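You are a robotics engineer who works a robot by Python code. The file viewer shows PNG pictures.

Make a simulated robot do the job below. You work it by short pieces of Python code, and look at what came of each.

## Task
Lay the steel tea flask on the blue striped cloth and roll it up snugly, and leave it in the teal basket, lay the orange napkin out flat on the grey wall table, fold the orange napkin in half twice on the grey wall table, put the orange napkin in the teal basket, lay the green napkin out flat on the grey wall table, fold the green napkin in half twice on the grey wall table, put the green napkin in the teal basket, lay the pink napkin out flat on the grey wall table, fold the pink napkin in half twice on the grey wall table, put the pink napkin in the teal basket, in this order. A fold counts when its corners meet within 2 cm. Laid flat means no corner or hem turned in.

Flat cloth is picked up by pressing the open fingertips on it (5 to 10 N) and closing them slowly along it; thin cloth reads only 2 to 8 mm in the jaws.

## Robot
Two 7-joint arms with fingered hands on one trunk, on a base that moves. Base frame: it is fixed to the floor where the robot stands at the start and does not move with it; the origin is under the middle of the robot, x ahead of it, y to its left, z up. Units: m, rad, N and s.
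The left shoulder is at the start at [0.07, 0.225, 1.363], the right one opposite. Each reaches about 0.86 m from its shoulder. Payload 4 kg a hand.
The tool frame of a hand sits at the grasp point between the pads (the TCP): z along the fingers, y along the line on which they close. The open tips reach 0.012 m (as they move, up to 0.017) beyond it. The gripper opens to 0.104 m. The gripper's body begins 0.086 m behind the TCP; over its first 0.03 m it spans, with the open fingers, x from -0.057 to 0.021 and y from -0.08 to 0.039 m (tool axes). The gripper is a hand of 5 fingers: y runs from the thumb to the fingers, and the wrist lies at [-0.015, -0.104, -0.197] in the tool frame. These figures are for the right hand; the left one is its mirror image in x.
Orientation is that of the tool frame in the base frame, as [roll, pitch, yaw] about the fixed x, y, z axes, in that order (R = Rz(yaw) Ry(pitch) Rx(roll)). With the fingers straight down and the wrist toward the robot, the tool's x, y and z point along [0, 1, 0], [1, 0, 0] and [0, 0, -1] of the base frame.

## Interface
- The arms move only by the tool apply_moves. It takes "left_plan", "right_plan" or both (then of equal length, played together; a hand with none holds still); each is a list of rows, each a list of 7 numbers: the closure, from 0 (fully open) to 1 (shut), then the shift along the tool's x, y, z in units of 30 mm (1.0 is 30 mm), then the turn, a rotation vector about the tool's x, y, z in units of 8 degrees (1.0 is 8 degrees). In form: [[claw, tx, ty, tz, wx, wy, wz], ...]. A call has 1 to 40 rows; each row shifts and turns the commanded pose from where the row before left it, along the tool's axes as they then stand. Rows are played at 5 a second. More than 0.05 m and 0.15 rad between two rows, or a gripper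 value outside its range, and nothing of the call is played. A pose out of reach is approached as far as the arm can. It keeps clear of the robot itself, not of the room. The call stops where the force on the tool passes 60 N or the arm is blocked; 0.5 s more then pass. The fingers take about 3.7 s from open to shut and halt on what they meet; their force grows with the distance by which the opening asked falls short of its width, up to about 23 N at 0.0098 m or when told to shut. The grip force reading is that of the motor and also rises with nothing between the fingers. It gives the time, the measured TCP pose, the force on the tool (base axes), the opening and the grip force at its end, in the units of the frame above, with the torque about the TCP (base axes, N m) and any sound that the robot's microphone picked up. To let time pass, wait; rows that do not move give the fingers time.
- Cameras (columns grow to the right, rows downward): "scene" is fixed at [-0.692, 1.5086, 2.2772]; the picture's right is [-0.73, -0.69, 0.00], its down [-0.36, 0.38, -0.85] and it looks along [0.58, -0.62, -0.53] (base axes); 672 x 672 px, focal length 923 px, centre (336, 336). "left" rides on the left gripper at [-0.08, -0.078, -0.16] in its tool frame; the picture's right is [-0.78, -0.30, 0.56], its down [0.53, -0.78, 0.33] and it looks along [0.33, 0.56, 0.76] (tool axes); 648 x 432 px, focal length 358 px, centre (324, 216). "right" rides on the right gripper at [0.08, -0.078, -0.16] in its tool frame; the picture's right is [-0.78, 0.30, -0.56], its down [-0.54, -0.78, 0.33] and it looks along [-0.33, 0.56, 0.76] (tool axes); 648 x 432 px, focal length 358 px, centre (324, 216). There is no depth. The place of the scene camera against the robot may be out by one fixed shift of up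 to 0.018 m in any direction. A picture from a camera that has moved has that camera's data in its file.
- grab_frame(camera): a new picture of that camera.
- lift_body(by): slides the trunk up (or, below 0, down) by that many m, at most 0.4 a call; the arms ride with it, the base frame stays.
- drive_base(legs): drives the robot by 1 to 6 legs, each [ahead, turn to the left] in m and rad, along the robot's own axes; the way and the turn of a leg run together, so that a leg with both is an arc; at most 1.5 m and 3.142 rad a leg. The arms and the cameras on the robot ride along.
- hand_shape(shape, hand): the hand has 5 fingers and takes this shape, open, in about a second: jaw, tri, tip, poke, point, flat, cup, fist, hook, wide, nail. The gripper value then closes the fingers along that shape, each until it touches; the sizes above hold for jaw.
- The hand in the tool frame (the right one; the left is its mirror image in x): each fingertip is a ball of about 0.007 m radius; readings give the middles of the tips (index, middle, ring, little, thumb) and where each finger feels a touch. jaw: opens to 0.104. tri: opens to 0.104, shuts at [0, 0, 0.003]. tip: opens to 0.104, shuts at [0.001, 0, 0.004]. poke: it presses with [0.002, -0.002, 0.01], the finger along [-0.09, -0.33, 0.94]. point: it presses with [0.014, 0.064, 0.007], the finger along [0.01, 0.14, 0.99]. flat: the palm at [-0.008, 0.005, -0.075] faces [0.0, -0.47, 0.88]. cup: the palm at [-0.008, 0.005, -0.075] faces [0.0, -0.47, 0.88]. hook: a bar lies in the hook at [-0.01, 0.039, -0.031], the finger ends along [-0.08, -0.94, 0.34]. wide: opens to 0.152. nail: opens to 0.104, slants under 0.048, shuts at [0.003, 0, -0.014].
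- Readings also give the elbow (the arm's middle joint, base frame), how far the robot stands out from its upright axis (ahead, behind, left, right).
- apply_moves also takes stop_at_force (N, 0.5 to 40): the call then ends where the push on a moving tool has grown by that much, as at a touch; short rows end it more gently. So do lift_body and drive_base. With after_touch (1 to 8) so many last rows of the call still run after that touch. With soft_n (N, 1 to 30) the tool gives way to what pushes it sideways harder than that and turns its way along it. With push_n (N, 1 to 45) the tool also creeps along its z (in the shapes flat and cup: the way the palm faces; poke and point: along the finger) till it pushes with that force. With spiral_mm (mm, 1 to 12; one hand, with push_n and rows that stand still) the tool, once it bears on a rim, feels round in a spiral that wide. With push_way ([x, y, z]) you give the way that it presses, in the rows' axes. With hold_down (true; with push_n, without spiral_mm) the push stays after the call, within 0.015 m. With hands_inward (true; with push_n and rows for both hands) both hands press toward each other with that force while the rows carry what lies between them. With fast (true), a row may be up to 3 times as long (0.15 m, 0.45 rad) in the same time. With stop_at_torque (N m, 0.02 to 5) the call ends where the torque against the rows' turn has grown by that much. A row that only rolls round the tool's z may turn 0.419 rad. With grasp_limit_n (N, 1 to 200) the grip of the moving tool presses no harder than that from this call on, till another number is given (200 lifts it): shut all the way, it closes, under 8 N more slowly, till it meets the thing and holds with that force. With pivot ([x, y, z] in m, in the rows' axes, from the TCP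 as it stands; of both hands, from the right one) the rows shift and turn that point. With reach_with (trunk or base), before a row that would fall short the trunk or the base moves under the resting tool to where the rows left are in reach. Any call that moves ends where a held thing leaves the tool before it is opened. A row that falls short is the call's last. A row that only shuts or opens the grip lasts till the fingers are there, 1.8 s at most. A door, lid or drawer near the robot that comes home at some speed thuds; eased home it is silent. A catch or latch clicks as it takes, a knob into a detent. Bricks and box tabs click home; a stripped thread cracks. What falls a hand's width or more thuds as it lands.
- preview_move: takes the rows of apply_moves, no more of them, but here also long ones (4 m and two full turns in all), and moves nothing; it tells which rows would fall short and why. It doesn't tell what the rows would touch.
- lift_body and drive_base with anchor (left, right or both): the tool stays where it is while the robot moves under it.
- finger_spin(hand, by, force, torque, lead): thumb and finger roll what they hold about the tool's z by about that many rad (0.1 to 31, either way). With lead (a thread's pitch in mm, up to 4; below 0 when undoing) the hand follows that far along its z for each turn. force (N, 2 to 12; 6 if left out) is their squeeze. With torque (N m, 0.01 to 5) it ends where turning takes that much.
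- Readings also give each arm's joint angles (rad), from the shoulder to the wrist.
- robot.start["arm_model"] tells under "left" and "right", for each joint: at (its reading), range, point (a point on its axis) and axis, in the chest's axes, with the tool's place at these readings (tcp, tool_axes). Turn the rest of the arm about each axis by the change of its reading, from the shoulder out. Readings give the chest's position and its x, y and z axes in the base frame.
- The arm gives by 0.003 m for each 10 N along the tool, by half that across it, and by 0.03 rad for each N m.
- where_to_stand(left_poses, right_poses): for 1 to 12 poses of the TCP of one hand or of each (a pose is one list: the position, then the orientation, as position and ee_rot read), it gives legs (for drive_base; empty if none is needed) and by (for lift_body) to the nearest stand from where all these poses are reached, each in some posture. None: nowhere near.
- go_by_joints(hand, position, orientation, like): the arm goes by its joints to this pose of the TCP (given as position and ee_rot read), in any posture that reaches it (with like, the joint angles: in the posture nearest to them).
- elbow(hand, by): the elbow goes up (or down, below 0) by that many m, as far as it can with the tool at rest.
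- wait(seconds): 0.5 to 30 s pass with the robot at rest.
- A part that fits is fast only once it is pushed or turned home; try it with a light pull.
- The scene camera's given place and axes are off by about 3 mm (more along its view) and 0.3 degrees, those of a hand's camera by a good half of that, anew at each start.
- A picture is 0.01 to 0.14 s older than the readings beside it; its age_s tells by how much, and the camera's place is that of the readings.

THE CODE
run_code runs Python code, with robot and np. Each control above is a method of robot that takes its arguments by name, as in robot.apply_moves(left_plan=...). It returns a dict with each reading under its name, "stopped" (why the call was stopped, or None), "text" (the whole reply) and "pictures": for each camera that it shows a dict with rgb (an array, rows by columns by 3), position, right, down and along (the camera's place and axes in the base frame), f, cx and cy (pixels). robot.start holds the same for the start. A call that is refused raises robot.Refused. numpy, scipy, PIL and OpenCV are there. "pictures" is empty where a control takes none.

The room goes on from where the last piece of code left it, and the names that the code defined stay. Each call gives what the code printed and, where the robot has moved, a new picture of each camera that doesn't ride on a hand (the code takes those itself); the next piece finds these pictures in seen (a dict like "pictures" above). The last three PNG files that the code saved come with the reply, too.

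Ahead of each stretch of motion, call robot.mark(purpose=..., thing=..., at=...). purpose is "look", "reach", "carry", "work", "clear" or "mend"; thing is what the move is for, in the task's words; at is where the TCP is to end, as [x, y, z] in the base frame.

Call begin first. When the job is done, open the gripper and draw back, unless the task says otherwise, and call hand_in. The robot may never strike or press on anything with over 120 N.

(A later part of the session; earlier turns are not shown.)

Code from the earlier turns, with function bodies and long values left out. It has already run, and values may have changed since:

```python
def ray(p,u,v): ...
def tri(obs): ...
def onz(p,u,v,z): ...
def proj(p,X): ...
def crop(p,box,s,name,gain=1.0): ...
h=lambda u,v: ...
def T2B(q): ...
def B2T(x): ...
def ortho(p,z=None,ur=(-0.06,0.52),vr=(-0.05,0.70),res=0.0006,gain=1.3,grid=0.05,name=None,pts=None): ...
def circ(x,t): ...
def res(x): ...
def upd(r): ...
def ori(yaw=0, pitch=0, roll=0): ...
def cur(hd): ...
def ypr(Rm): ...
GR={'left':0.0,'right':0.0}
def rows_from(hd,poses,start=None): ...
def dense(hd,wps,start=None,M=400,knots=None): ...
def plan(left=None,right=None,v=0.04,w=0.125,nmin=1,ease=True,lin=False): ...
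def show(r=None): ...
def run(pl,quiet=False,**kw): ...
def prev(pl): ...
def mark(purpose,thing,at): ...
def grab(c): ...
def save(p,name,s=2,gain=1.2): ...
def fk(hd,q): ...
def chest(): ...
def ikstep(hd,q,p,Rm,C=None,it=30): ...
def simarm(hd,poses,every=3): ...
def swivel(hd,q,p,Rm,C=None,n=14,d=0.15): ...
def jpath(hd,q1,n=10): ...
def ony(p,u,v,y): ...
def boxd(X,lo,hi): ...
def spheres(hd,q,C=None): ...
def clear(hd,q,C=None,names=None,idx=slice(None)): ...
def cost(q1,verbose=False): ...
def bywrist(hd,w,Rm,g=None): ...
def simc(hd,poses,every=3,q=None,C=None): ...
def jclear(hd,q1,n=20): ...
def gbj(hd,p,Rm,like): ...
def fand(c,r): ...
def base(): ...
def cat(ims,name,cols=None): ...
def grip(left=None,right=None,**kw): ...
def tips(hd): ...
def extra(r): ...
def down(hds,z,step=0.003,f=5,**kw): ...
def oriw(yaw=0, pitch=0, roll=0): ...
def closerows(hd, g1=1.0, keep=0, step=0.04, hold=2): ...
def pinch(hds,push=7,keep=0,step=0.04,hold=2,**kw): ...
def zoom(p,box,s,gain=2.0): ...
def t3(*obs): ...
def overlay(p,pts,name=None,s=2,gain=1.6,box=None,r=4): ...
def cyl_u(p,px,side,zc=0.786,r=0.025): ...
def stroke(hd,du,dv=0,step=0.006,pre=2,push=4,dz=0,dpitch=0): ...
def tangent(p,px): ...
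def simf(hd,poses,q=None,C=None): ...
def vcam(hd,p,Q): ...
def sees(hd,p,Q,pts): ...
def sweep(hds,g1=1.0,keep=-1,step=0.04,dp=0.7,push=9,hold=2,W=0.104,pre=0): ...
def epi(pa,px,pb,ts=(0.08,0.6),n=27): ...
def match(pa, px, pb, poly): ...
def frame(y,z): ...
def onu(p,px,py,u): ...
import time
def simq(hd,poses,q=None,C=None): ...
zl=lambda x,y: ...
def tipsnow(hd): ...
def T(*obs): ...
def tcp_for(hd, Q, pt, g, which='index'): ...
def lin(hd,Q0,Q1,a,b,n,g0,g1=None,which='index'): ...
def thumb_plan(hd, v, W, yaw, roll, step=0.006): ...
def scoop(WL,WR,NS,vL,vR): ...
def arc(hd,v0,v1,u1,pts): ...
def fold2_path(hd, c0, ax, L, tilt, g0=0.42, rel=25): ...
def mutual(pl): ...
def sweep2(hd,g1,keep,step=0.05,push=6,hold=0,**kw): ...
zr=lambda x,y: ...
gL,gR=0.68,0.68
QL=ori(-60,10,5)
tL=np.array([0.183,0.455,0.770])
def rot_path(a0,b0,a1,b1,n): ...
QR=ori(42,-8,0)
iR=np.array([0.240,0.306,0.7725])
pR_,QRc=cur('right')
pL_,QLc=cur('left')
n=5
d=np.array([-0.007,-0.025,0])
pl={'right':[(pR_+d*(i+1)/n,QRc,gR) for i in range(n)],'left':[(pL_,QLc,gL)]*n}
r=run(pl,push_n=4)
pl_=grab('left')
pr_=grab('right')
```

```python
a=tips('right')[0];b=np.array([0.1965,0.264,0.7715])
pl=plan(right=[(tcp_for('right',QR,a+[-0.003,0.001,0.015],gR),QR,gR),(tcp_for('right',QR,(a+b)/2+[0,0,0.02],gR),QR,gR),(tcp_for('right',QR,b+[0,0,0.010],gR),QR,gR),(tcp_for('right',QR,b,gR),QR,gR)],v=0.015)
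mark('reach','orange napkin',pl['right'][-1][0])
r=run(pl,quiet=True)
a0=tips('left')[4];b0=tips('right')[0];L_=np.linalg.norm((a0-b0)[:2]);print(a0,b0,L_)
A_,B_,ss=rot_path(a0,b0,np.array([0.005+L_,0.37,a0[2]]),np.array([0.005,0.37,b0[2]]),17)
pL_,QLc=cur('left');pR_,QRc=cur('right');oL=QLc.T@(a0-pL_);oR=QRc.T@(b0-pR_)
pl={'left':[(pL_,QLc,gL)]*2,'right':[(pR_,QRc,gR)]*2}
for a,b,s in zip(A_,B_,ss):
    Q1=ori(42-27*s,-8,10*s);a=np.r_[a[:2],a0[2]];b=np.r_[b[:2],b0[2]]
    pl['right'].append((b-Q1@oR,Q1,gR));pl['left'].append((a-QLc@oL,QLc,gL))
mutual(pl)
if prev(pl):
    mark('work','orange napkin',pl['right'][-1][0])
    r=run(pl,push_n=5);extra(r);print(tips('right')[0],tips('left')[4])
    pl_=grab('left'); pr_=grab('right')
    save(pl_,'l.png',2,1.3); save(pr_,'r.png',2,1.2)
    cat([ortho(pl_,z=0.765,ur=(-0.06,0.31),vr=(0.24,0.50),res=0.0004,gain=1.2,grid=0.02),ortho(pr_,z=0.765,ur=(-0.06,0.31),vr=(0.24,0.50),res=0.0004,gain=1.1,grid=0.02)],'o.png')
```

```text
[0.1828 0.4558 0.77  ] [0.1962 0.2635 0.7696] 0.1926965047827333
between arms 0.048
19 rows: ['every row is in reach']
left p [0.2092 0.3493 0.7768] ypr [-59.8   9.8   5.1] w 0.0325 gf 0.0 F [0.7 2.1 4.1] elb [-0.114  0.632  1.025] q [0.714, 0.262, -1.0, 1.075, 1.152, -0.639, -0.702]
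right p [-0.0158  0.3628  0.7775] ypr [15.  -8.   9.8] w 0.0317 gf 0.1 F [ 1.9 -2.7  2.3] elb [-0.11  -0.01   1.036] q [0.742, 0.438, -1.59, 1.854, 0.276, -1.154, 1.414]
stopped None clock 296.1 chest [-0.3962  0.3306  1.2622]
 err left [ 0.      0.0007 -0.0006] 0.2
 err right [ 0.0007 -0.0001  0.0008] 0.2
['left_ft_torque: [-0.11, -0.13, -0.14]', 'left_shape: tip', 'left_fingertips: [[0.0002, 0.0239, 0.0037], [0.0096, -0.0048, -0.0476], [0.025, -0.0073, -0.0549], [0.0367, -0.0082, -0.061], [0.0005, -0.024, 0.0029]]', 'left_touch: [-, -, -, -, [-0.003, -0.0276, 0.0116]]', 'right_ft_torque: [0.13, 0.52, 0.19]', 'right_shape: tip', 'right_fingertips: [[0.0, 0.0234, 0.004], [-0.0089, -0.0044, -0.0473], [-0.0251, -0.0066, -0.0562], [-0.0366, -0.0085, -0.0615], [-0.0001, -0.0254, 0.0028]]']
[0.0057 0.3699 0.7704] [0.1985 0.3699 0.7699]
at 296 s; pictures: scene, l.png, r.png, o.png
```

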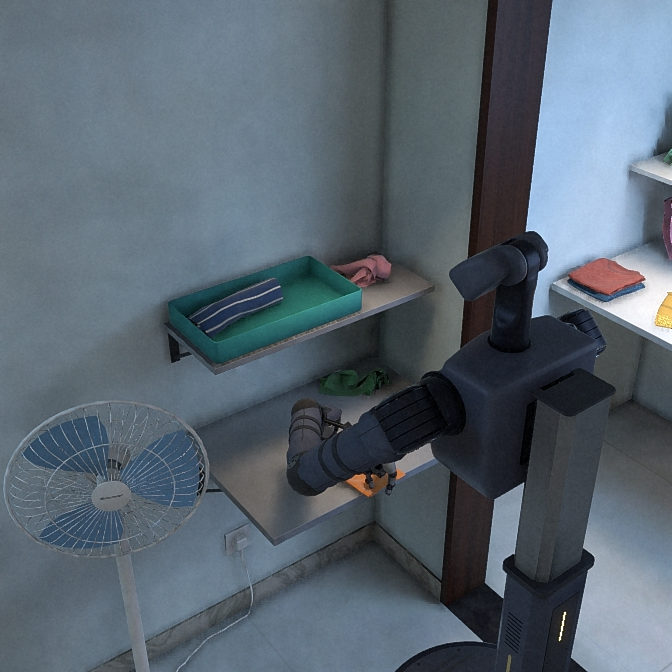

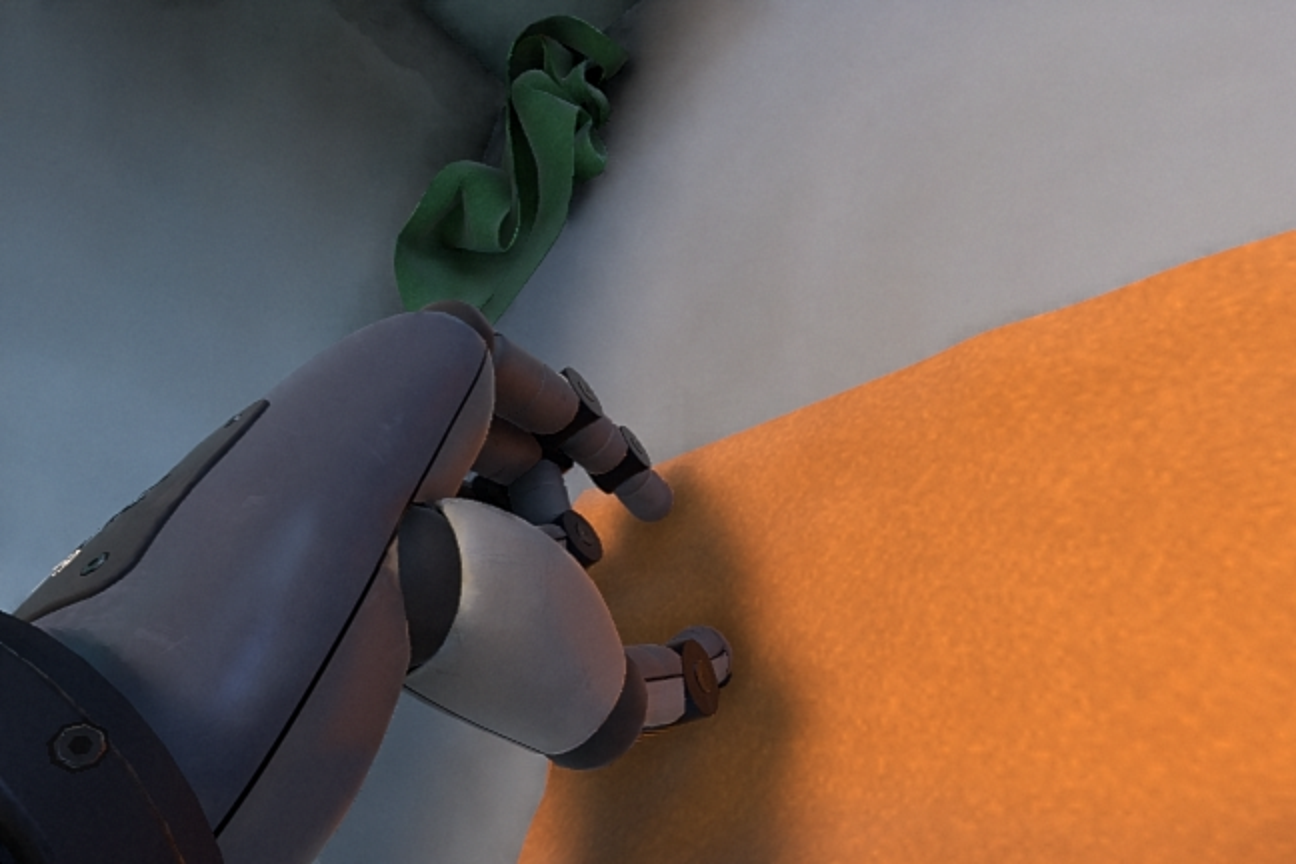

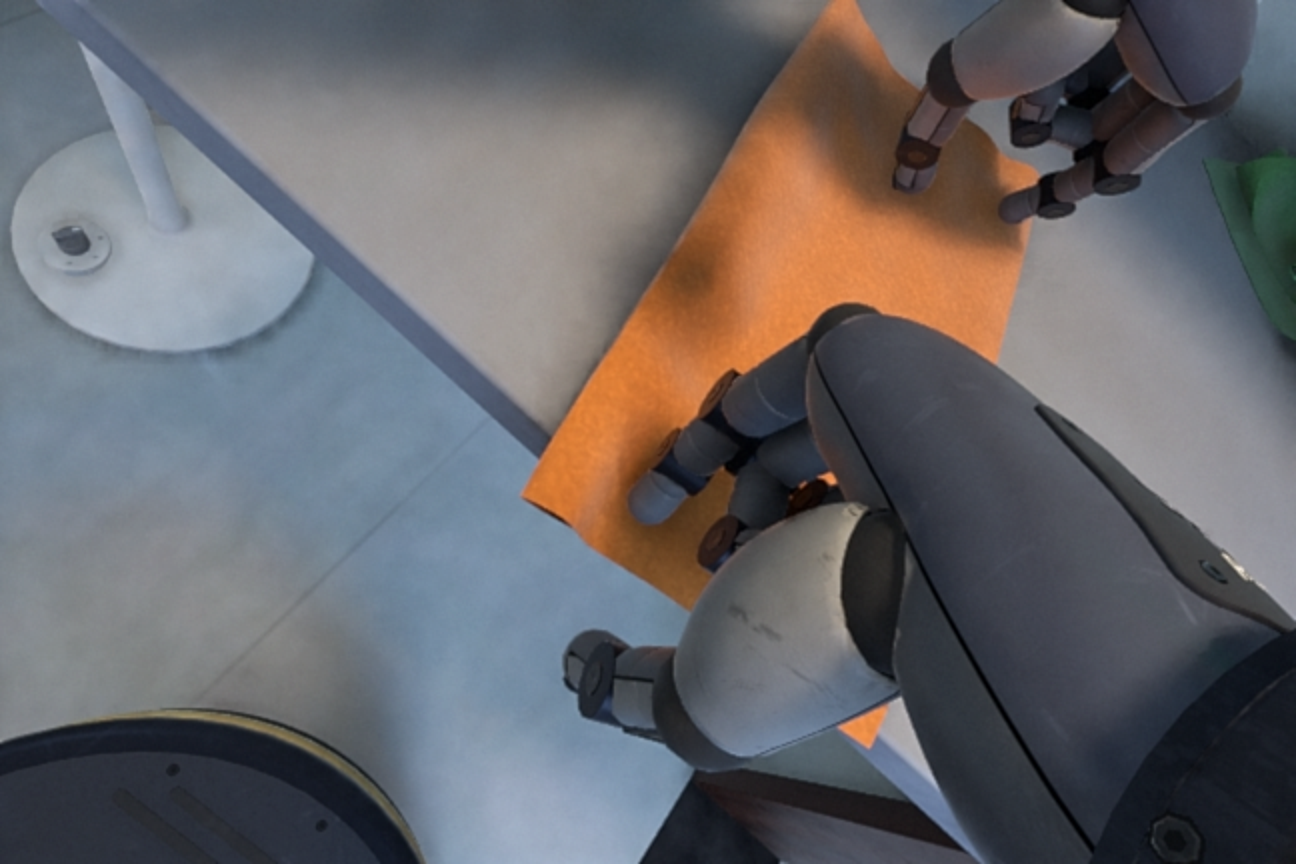

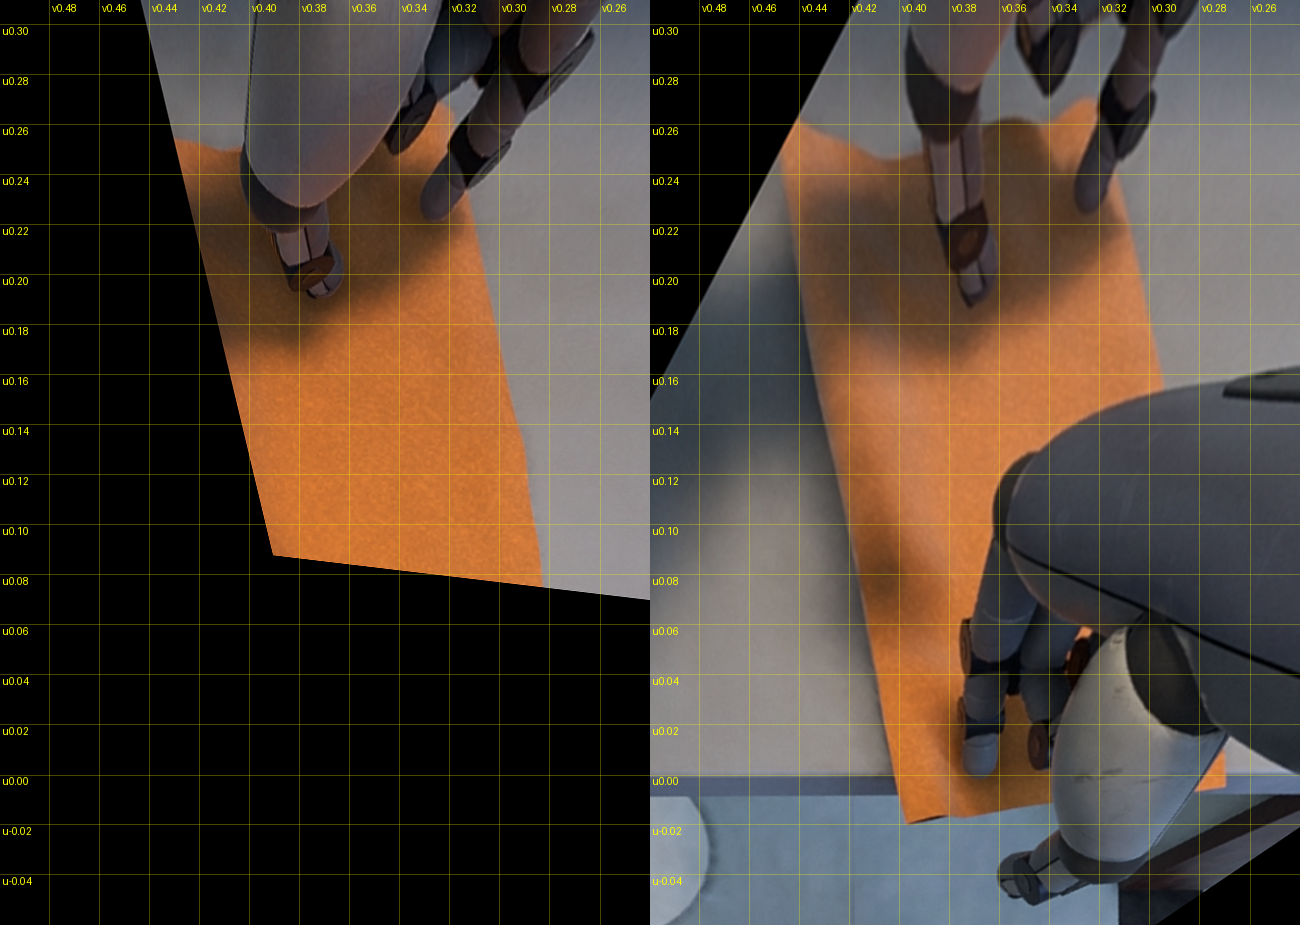

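```python
pL_,QLc=cur('left');pR_,QRc=cur('right');n=5
dL=np.array([-0.004,-0.034,0]);dR=np.array([-0.006,0,0])
pl={'left':[(pL_,QLc,gL)]+[(pL_+dL*(i+1)/n,QLc,gL) for i in range(n)],'right':[(pR_,QRc,gR)]+[(pR_+dR*max(0,i-1)/(n-2),QRc,gR) for i in range(n)]}
r=run(pl,push_n=7);extra(r);print(tips('right')[0],tips('left')[4])
pl_=grab('left'); pr_=grab('right');N1={'left':pl_,'right':pr_}
cat([ortho(pl_,z=0.765,ur=(-0.06,0.31),vr=(0.22,0.48),res=0.0004,gain=1.2,grid=0.02),ortho(pr_,z=0.765,ur=(-0.06,0.31),vr=(0.22,0.48),res=0.0004,gain=1.1,grid=0.02)],'o.png')
```

```text
left p [0.2046 0.3149 0.7772] ypr [-59.8   9.7   5.1] w 0.0314 gf 0.1 F [-0.8  1.8  4.4] elb [-0.109  0.61   1.023] q [0.719, 0.195, -1.019, 1.054, 1.066, -0.632, -0.62]
right p [-0.0224  0.3631  0.7735] ypr [14.9 -7.9  9.8] w 0.0315 gf 0.1 F [ 1.5 -2.   0.9] elb [-0.115 -0.01   1.032] q [0.726, 0.438, -1.593, 1.857, 0.253, -1.157, 1.424]
stopped None clock 297.9 chest [-0.3966  0.3306  1.2621]
 err left [-0.0006 -0.0004  0.0004] 0.1
 err right [-0.0006  0.0003 -0.004 ] 0.1
['left_ft_torque: [-0.18, -0.07, -0.09]', 'left_shape: tip', 'left_fingertips: [[0.0002, 0.0239, 0.0037], [0.0096, -0.0048, -0.0476], [0.025, -0.0073, -0.0549], [0.0367, -0.0082, -0.061], [-0.0025, -0.0241, 0.0029]]', 'left_touch: [-, -, -, -, [-0.005, -0.0266, 0.0123]]', 'right_ft_torque: [0.29, 0.37, 0.25]', 'right_shape: tip', 'right_fingertips: [[0.0, 0.0229, 0.0049], [-0.0089, -0.0044, -0.0473], [-0.0251, -0.0066, -0.0562], [-0.0366, -0.0085, -0.0615], [-0.0001, -0.0254, 0.0028]]']
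[-0.0015  0.3701  0.7656] [0.1912 0.3341 0.7701]
at 298 s; pictures: scene, o.png
```

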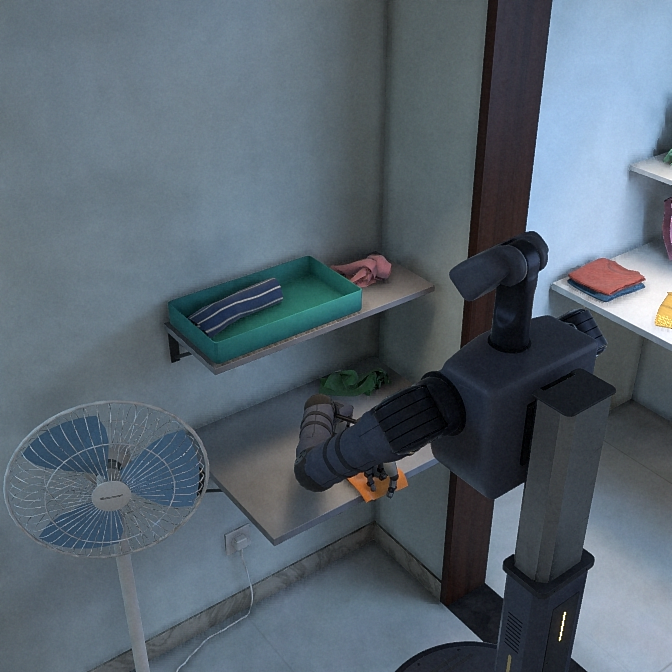

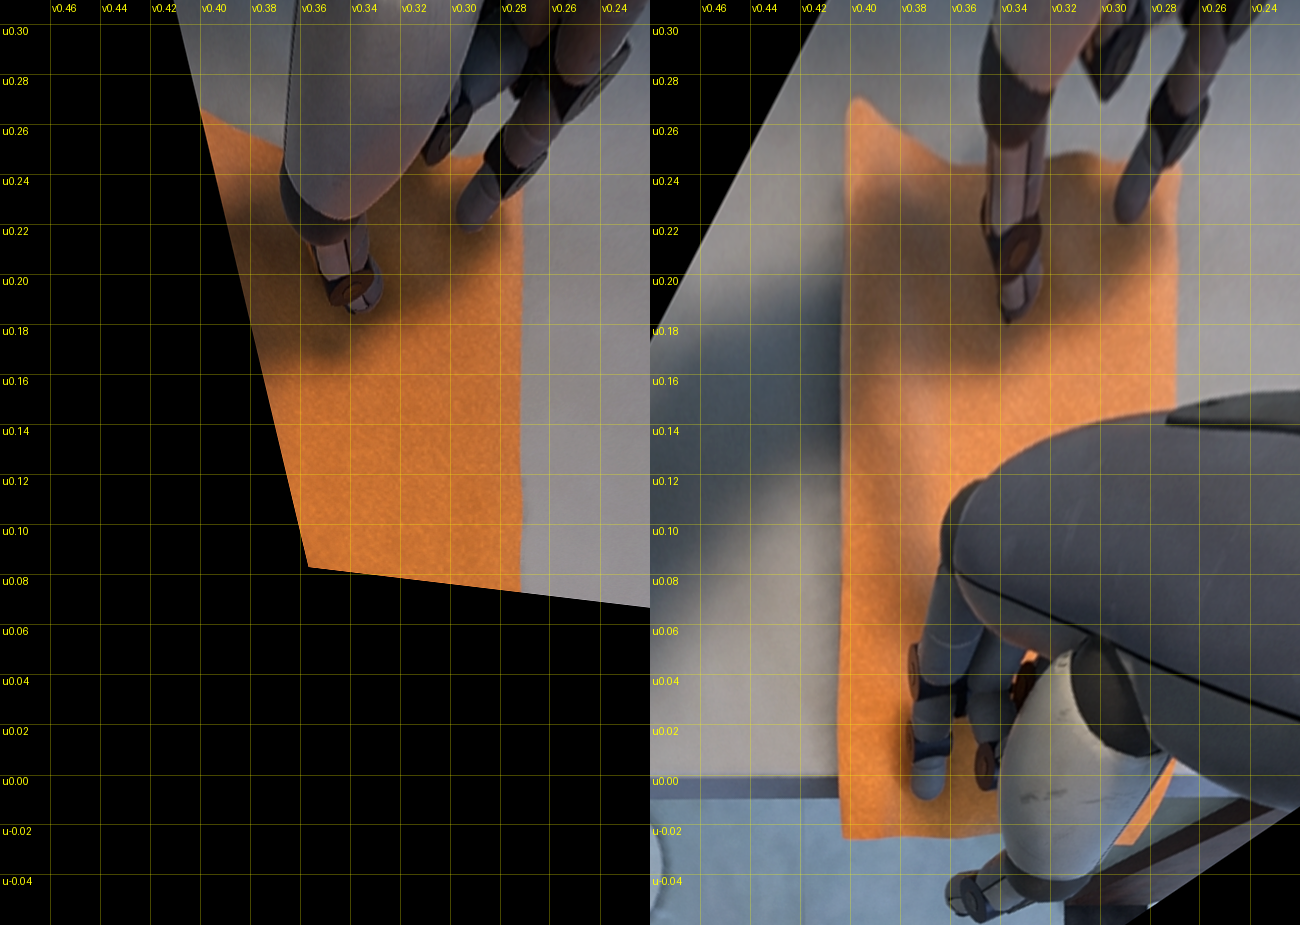

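```python
g=0.4
QL1,QR1=ori(-24,46,-14),ori(24,46,14)
tLn,tRn=np.array([-0.048,0.388,0.727]),np.array([-0.048,0.288,0.727])
pL_,QLc=cur('left');pR_,QRc=cur('right')
pl=plan(left=[(pL_+[-0.003,0.005,0.03],QLc,0.6),((0.10,0.39,0.835),ori(-42,18,-8),0.5),((0.005,0.41,0.80),ori(-28,34,-14),0.42),(tcp_for('left',QL1,tLn,g,'thumb'),QL1,g)],
        right=[(pR_+[-0.002,-0.003,0.022],QRc,0.6),((-0.028,0.315,0.797),ori(20,12,13),0.5),((-0.03,0.288,0.78),ori(23,32,14),0.42),(tcp_for('right',QR1,tRn,g,'thumb'),QR1,g)],v=0.03)
for hd in pl:
    Qs,e,elb,mn=simq(hd,pl[hd]);print(hd,e,np.round(elb,2),mn);print(np.round(Qs[::4],2),np.round(Qs[-1],2))
    print(np.round([[(p+Q@[0,s*(0.052*(1-g_)+0.007),0.0036])[[0,2]] for s in (1,-1)] for p,Q,g_ in pl[hd][-6:]],3).reshape(-1,4))
mutual(pl);prev(pl)
```

```text
left 0.00014438265660938018 [-0.45  0.63  0.96] {'wall': 0.283, 'back': 0.186, 'shelf': 0.089, 'basket': 0.112, 'table': 0.009, 'fan': 0.138}
[[ 0.74  0.2  -1.01  1.07  1.07 -0.66 -0.6 ]
 [ 0.49  0.49 -0.88  1.6   0.86 -0.66 -0.13]
 [-0.1   0.55 -0.59  1.9   0.43 -0.35  0.18]
 [-0.4   0.26 -0.48  1.61  0.21  0.31  0.09]] [-0.4   0.26 -0.48  1.61  0.21  0.31  0.09]
[[ 0.086  0.838  0.032  0.81 ]
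 [ 0.062  0.831  0.006  0.797]
 [ 0.041  0.82  -0.018  0.781]
 [ 0.024  0.807 -0.034  0.762]
 [ 0.011  0.79  -0.045  0.739]
 [ 0.006  0.78  -0.048  0.727]]
right 6.459434961147235e-05 [-0.26 -0.07  0.99] {'wall': 0.163, 'back': 0.395, 'shelf': 0.271, 'basket': 0.287, 'table': 0.004, 'fan': 0.364}
[[ 0.74  0.44 -1.58  1.87  0.29 -1.17  1.41]
 [ 0.64  0.62 -1.61  2.02 -0.1  -1.05  1.54]
 [ 0.4   0.76 -1.56  1.98 -0.77 -0.87  1.87]
 [ 0.24  0.64 -1.53  1.62 -1.51 -0.98  2.41]] [ 0.24  0.64 -1.53  1.62 -1.51 -0.98  2.41]
[[ 0.003  0.802 -0.06   0.778]
 [ 0.003  0.8   -0.06   0.771]
 [ 0.002  0.797 -0.06   0.761]
 [ 0.003  0.792 -0.057  0.749]
 [ 0.005  0.785 -0.051  0.734]
 [ 0.006  0.78  -0.048  0.727]]
between arms 0.04
13 rows: ['every row is in reach']
at 298 s; pictures: scene
```

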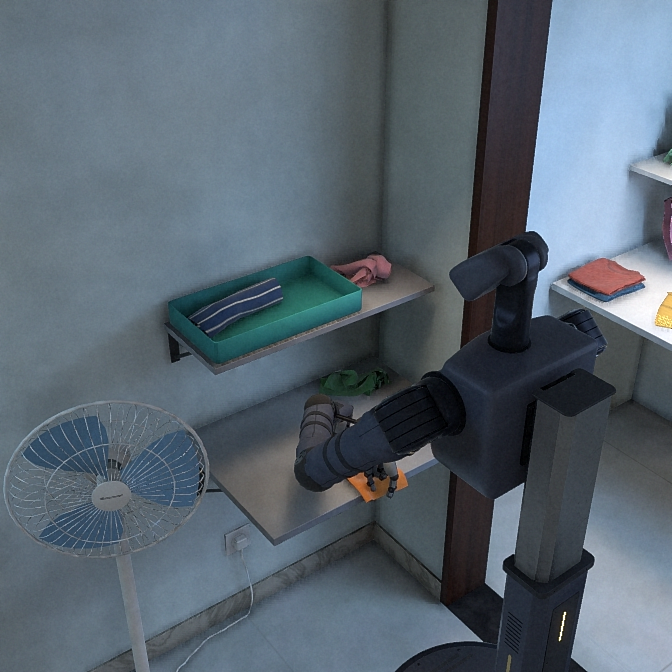

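```python
tLn,tRn=np.array([-0.05,0.388,0.733]),np.array([-0.048,0.288,0.728])
pl=plan(left=[(pL_+[-0.003,0.005,0.03],QLc,0.6),((0.09,0.39,0.835),ori(-42,18,-8),0.5),((-0.018,0.405,0.80),ori(-28,34,-14),0.42),(tcp_for('left',QL1,tLn,g,'thumb'),QL1,g)],
        right=[(pR_+[-0.002,-0.003,0.022],QRc,0.6),((-0.028,0.315,0.797),ori(20,12,13),0.5),((-0.03,0.288,0.78),ori(23,32,14),0.42),(tcp_for('right',QR1,tRn,g,'thumb'),QR1,g)],v=0.03)
mutual(pl)
if prev(pl):
    mark('reach','orange napkin',pl['right'][-1][0])
    r=run(pl);time.sleep(0.3)
    pl_=grab('left'); pr_=grab('right');N2={'left':pl_,'right':pr_}
    save(pl_,'l.png',2,1.4); save(pr_,'r.png',2,1.2)
```

```text
between arms 0.04
13 rows: ['every row is in reach']
left p [-0.0255  0.3843  0.7599] ypr [-24.1  45.7 -14.3] w 0.0652 gf 0.0 F [ 0.7 -0.2 -0.9] elb [-0.448  0.633  0.963] q [-0.421, 0.271, -0.485, 1.642, 0.236, 0.307, 0.063]
right p [-0.0232  0.2916  0.7566] ypr [24.3 46.1 14.6] w 0.0652 gf 0.1 F [ 0.2 -1.5  2.7] elb [-0.248 -0.073  0.995] q [0.248, 0.641, -1.566, 1.625, -1.513, -1.005, 2.428]
stopped None clock 301.2 chest [-0.3959  0.3304  1.2625]
 err left [-0.0004 -0.0006 -0.0022] 0.5
 err right [-0.      0.0004 -0.0005] 0.7
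at 301 s; pictures: scene, l.png, r.png
```

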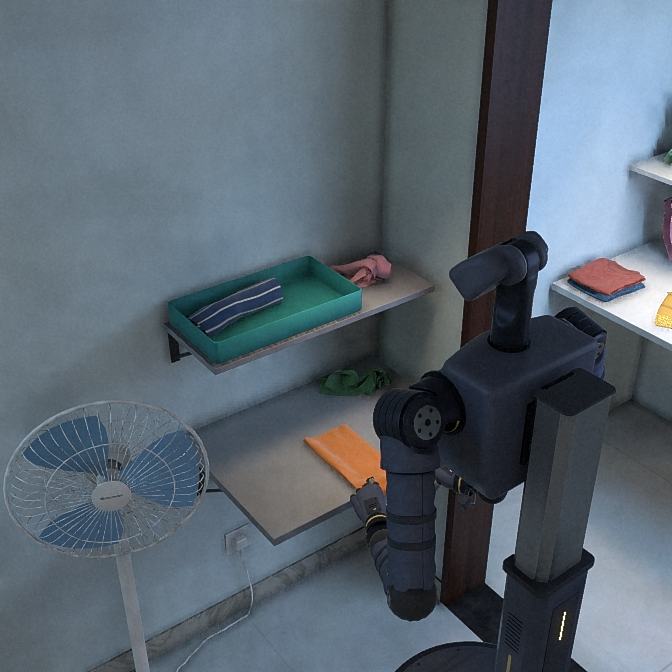

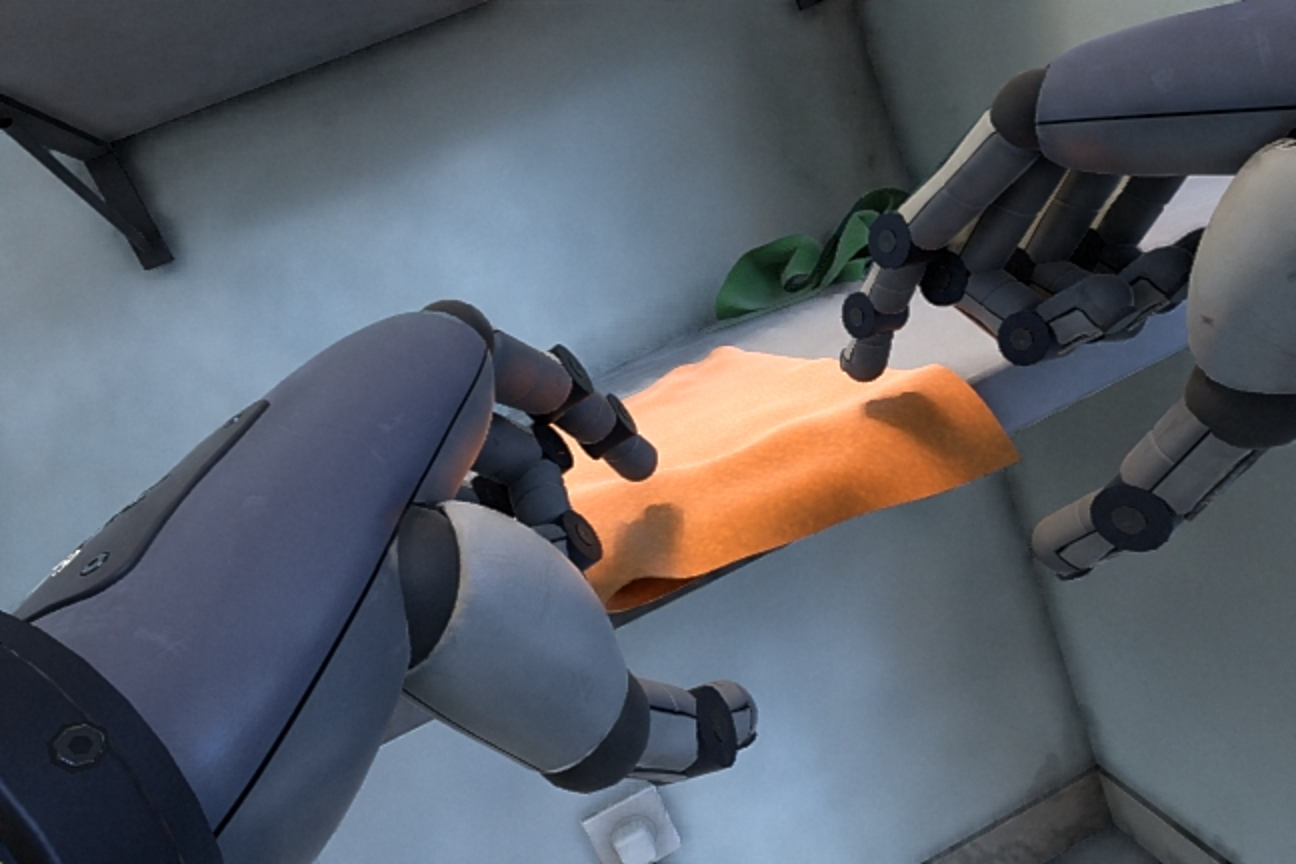

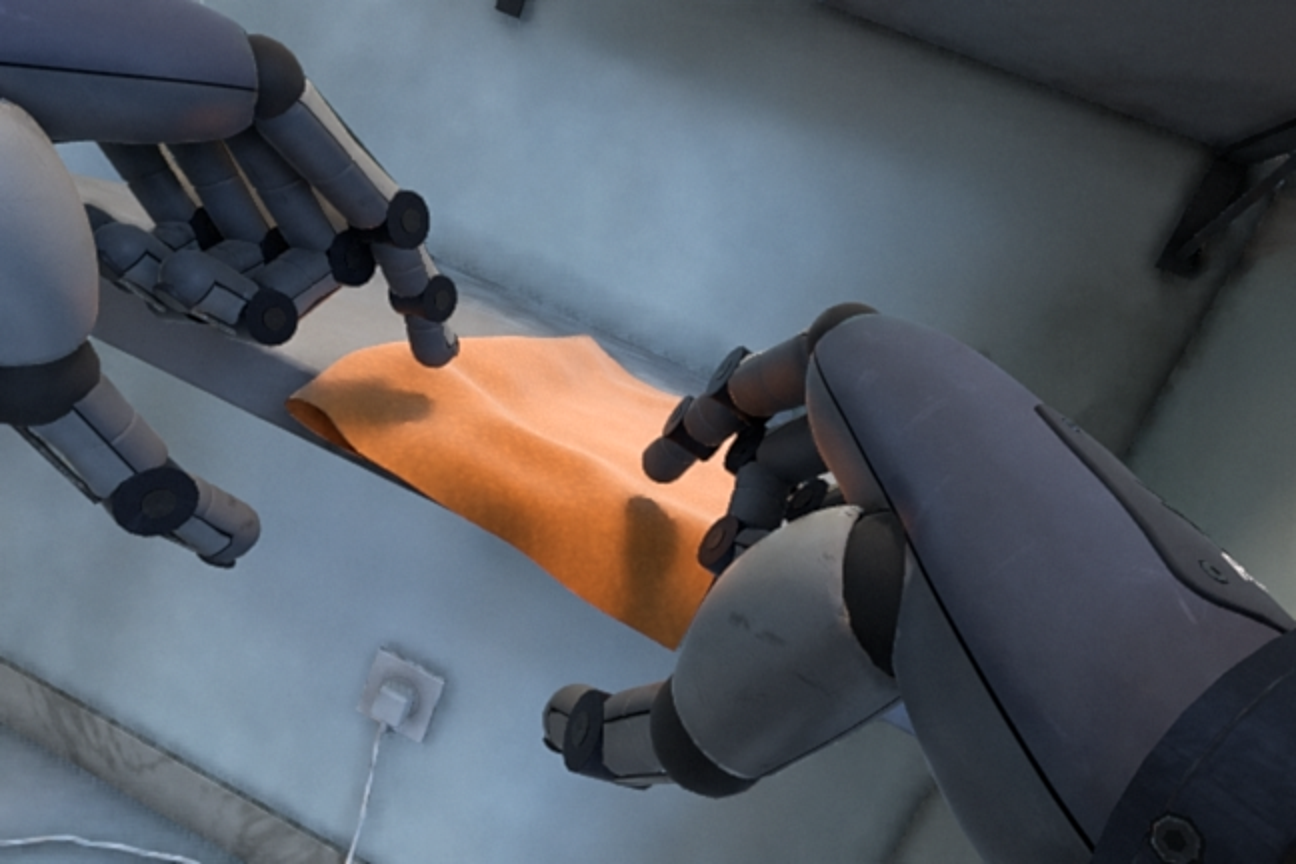

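```python
pN=N1['right']
def px_of(p,X): return tuple(proj(p,T2B(np.array(X,float)))*2)
print('right corner',t3((pl_,1019,459),(pr_,680,652)))
print('crease end',t3((pN,*px_of(pN,(-0.0255,0.4025,0.765))),(pr_,287,403)))
hl=[(612,611),(660,597),(720,572),(790,541),(860,514),(930,496),(1019,459)]
hr=[(287,405),(320,432),(352,450),(420,490),(480,525),(520,548),(580,595),(630,626),(678,651)]
for X in [(-0.0255,0.392,0.765),(-0.0245,0.375,0.765),(-0.0255,0.355,0.765),(-0.028,0.29,0.765)]:
    print(X,match(pN,px_of(pN,X),pl_,hl),match(pN,px_of(pN,X),pr_,hr))
cat([zoom(pl_,(290,180,530,330),3.5,1.6),zoom(pr_,(130,170,370,340),3.5,1.4)],'z.png')
```

```text
right corner (array([-0.0136,  0.2702,  0.7349]), array([0.0003, 0.0003]))
crease end (array([-0.0217,  0.4028,  0.7538]), array([0., 0.]))
(-0.0255, 0.392, 0.765) (array([-0.0207,  0.3916,  0.7508]), np.float64(0.4)) (array([-0.0204,  0.3916,  0.75  ]), np.float64(0.3))
(-0.0245, 0.375, 0.765) (array([-0.0188,  0.373 ,  0.7484]), np.float64(0.3)) (array([-0.0185,  0.3729,  0.7474]), np.float64(0.5))
(-0.0255, 0.355, 0.765) (array([-0.0197,  0.3511,  0.7477]), np.float64(0.1)) (array([-0.0191,  0.3508,  0.7462]), np.float64(0.4))
(-0.028, 0.29, 0.765) (array([-0.0193,  0.2748,  0.7382]), np.float64(0.6)) (array([-0.0191,  0.2743,  0.7374]), np.float64(0.3))
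at 301 s; pictures: z.png
```

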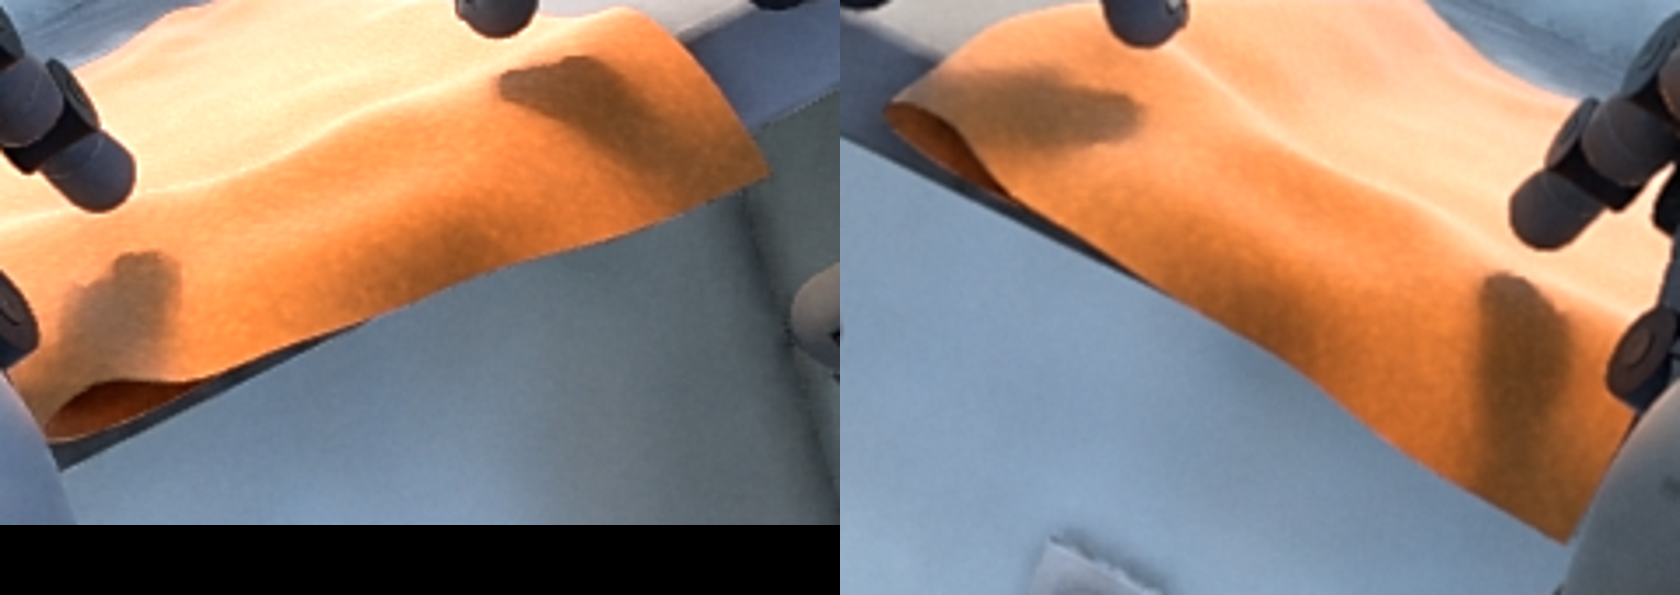

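```python
def scoop(WL,WR,NS,vL,vR,yw=12,ro=10):
    pl={}
    for hd,W,s,v in (('left',WL,1,vL),('right',WR,-1,vR)):
        if W is None: continue
        p,Q0=cur(hd);a=tips(hd)[4];g0=GR[hd];pl[hd]=[]
        for (u,z,g1,pi),n in zip(W,NS):
            Q1=ori(-yw*s,pi,-ro*s);b=np.array([u,v,z])
            pl[hd]+=lin(hd,Q0,Q1,a,b,n,g0,g1,'thumb');Q0,a,g0=Q1,b,g1
    return pl
WL=[(-0.034,0.729,0.33,48),(-0.012,0.730,0.33,50),(-0.0095,0.738,0.45,50),(-0.0095,0.749,0.58,51),(-0.0088,0.757,0.66,52),(-0.0058,0.765,0.70,54)]
WR=[(-0.032,0.720,0.28,48),(-0.002,0.722,0.26,50),(-0.0075,0.731,0.42,50),(-0.0115,0.745,0.58,51),(-0.0105,0.756,0.68,52),(-0.0058,0.765,0.72,54)]
pl=scoop(WL,WR,[2,4,3,3,2,2],0.382,0.298,24,14)
mutual(pl)
if prev(pl):
    mark('reach','orange napkin',pl['right'][-1][0])
    r=run(pl)
    print(tips('left')[[0,4]],tips('right')[[0,4]])
    pl_=grab('left'); pr_=grab('right')
    cat([zoom(pl_,(270,160,560,370),2.9,1.6),zoom(pr_,(90,160,380,370),2.9,1.3)],'z.png')
```

```text
between arms 0.041
16 rows: ['every row is in reach']
left p [0.0055 0.3826 0.7852] ypr [-24.1  54.1 -13.8] w 0.0298 gf 0.2 F [ 0.9 -1.1 -1.6] elb [-0.431  0.624  0.954] q [-0.361, 0.239, -0.483, 1.588, 0.227, 0.436, 0.065]
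right p [0.0054 0.2979 0.7837] ypr [24.  53.9 13.6] w 0.0276 gf 0.1 F [ 0.8 -0.4  2.6] elb [-0.242 -0.061  0.989] q [0.26, 0.6, -1.529, 1.587, -1.599, -1.072, 2.456]
stopped None clock 304.9 chest [-0.396   0.3302  1.2624]
 err left [-0.0001  0.0003  0.0004] 0.3
 err right [ 0.0004  0.0002 -0.0003] 0.4
[[ 0.0184  0.3789  0.7967]
 [-0.0055  0.382   0.7695]] [[ 0.0217  0.3013  0.7978]
 [-0.0067  0.2981  0.7644]]
at 305 s; pictures: scene, z.png
```

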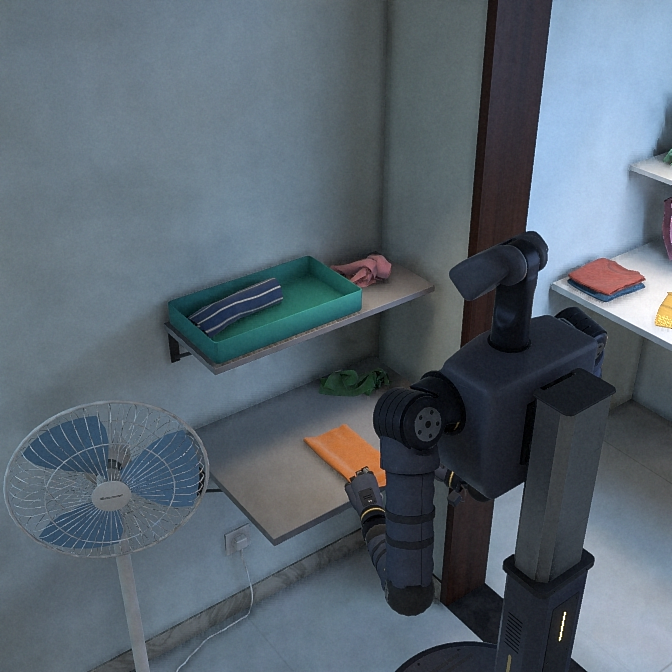

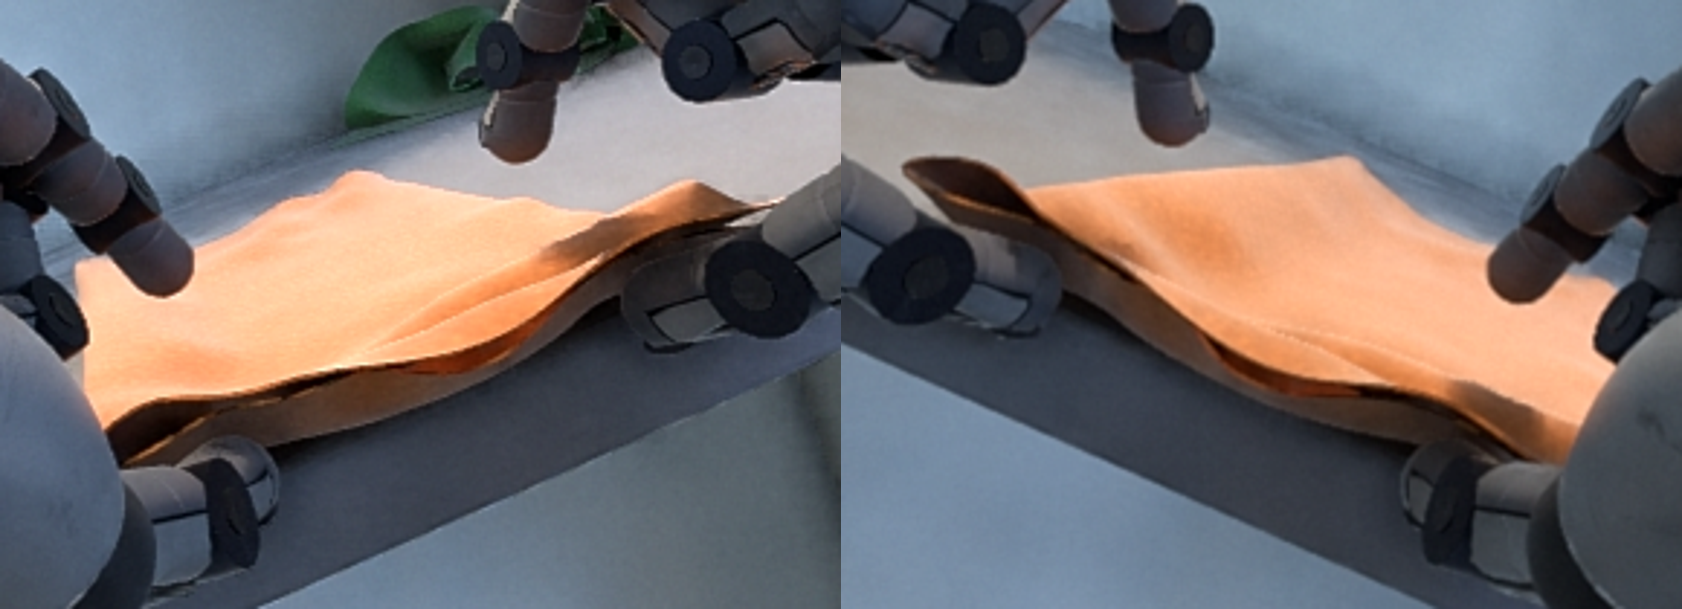

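```python
WL=[(-0.005,0.767,0.88,52),(-0.004,0.7685,1.0,50),(-0.004,0.7685,1.0,50)]
WR=[(-0.005,0.767,0.88,52),(-0.004,0.7685,1.0,50),(-0.004,0.7685,1.0,50)]
pl=scoop(WL,WR,[2,2,4],0.382,0.298,24,14)
r=run(pl,grasp_limit_n=8);extra(r)
pl_=grab('left'); pr_=grab('right')
cat([zoom(pl_,(270,160,560,370),2.9,1.6),zoom(pr_,(90,160,380,370),2.9,1.3)],'z.png')
P_=[(0.015,0.805,42,23,15),(0.06,0.84,30,22,16),(0.11,0.853,18,20,18),(0.16,0.838,8,18,20),(0.20,0.81,0,16,22),(0.225,0.787,-6,15,22)]
vL,vR=cur('left')[0][1],cur('right')[0][1]
pl=plan(left=arc('left',vL,vL+0.002,0.212,P_),right=arc('right',vR,vR,0.212,P_),v=0.02,w=0.1)
for hd in pl:
    Qs,e,elb,mn=simq(hd,pl[hd]);print(hd,np.round(Qs[-1],2),e,np.round(elb,2),mn)
mutual(pl);prev(pl)
```

```text
left p [-0.0017  0.3828  0.7757] ypr [-23.8  50.3 -14. ] w 0.0 gf 8.0 F [ 0.8 -0.7 -1.2] elb [-0.435  0.627  0.956] q [-0.377, 0.248, -0.48, 1.614, 0.232, 0.363, 0.063]
right p [-0.0016  0.2967  0.7759] ypr [23.9 49.9 14. ] w 0.0 gf 7.9 F [-0.  -2.   2.9] elb [-0.241 -0.067  0.993] q [0.271, 0.623, -1.546, 1.625, -1.527, -1.031, 2.419]
stopped None clock 307.3 chest [-0.396   0.3303  1.2624]
 err left [-0.0001 -0.0001 -0.0002] 0.4
 err right [ 0.0001 -0.0003 -0.    ] 0.1
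['left_mean force: [0.98, -0.98, -0.95]', 'left_ft_torque: [-0.2, -0.36, -0.03]', 'left_shape: tip', 'left_fingertips: [[-0.003, 0.0052, 0.0053], [0.0091, -0.0037, -0.0487], [0.0252, -0.0069, -0.0585], [0.0355, -0.0081, -0.064], [0.0002, -0.0091, 0.0036]]', 'right_mean force: [-0.11, -1.98, 3.17]', 'right_ft_torque: [-0.44, 0.81, 0.46]', 'right_shape: tip', 'right_fingertips: [[0.0022, 0.0037, 0.0036], [-0.0088, -0.0036, -0.0518], [-0.0236, -0.0076, -0.0597], [-0.0358, -0.0074, -0.0656], [0.0001, -0.0093, 0.0037]]']
left [ 0.58  0.07 -0.41  1.04  0.65 -1.01  0.02] 2.3615665943728872e-05 [-0.14  0.58  1.  ] {'wall': 0.385, 'back': 0.159, 'shelf': 0.083, 'basket': 0.107, 'table': 0.008, 'fan': 0.181}
right [ 1.32  0.32 -2.17  1.09  1.65 -0.21  0.69] 0.000167058983921933 [-0.02  0.03  1.17] {'wall': 0.071, 'back': 0.159, 'shelf': 0.076, 'basket': 0.112, 'table': 0.008, 'fan': 0.444}
between arms 0.029
15 rows: ['every row is in reach']
at 308 s; pictures: scene, z.png
```

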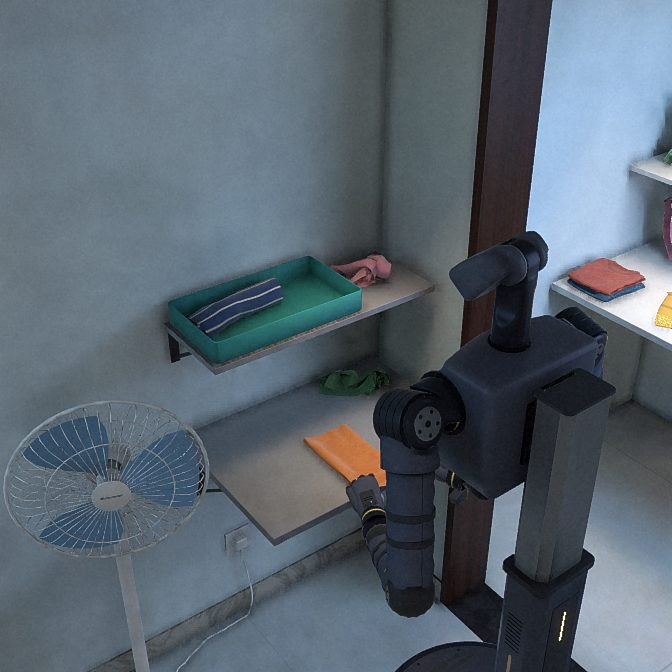

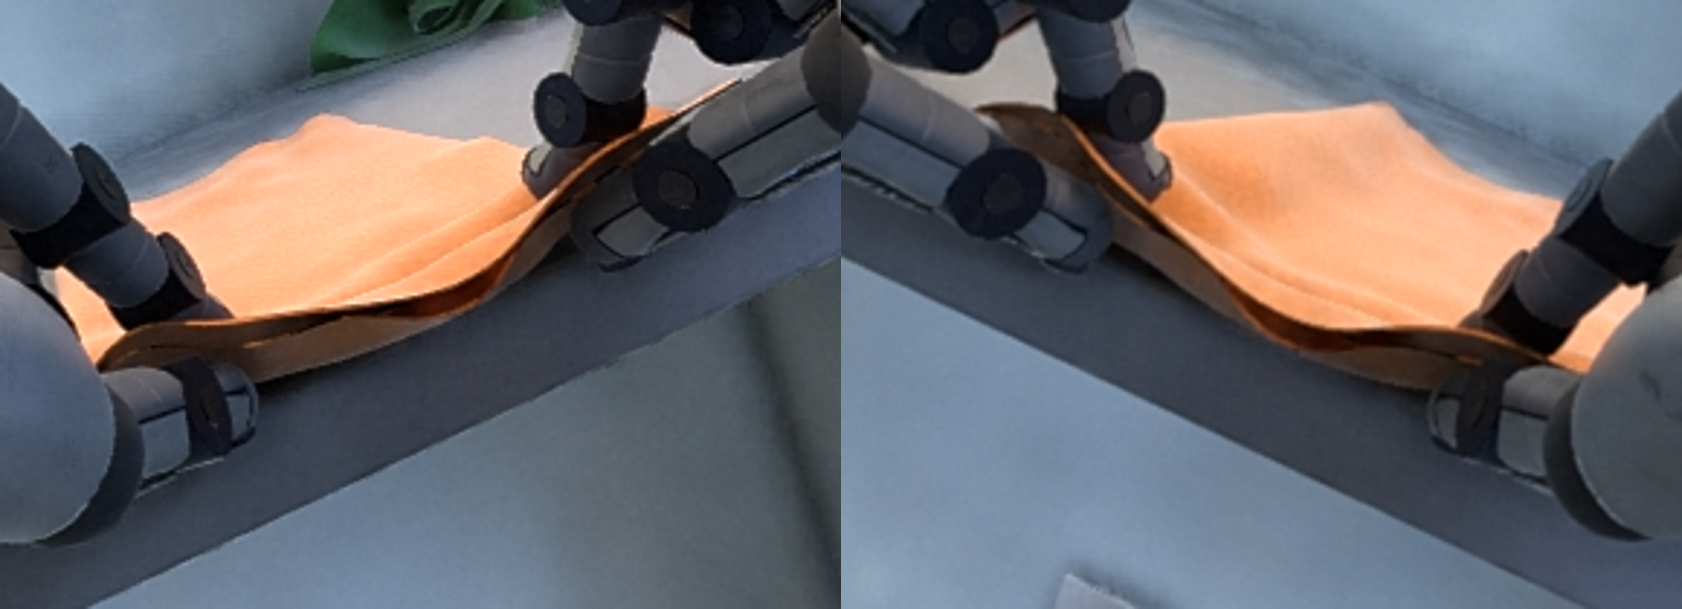

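```python
mark('work','orange napkin',(0.212,0.34,0.787))
r=run(pl);time.sleep(0.5)
pl_=grab('left'); pr_=grab('right')
save(pl_,'l.png',2,1.3); save(pr_,'r.png',2,1.1)
cat([ortho(pl_,z=0.766,ur=(0.07,0.31),vr=(0.22,0.46),res=0.0003,gain=1.2,grid=0.02),ortho(pr_,z=0.766,ur=(0.07,0.31),vr=(0.22,0.46),res=0.0003,gain=1.1,grid=0.02)],'o.png')
```

```text
left p [0.2126 0.3841 0.7871] ypr [-15.   -6.1 -22.1] w 0.0 gf 7.8 F [-0.3 -0.2  0. ] elb [-0.133  0.605  1.003] q [0.606, 0.166, -0.592, 1.075, 0.761, -0.951, 0.133]
right p [0.2113 0.2966 0.7877] ypr [15.1 -5.7 22. ] w 0.0 gf 7.9 F [-0.7 -0.4  0.3] elb [-0.017  0.017  1.17 ] q [1.307, 0.353, -2.128, 1.136, 1.468, -0.23, 0.834]
stopped None clock 311.2 chest [-0.3962  0.3297  1.2623]
 err left [ 0.0006 -0.0008  0.0001] 0.1
 err right [-0.0007 -0.0002  0.0007] 0.3
at 311 s; pictures: scene, l.png, r.png, o.png
```

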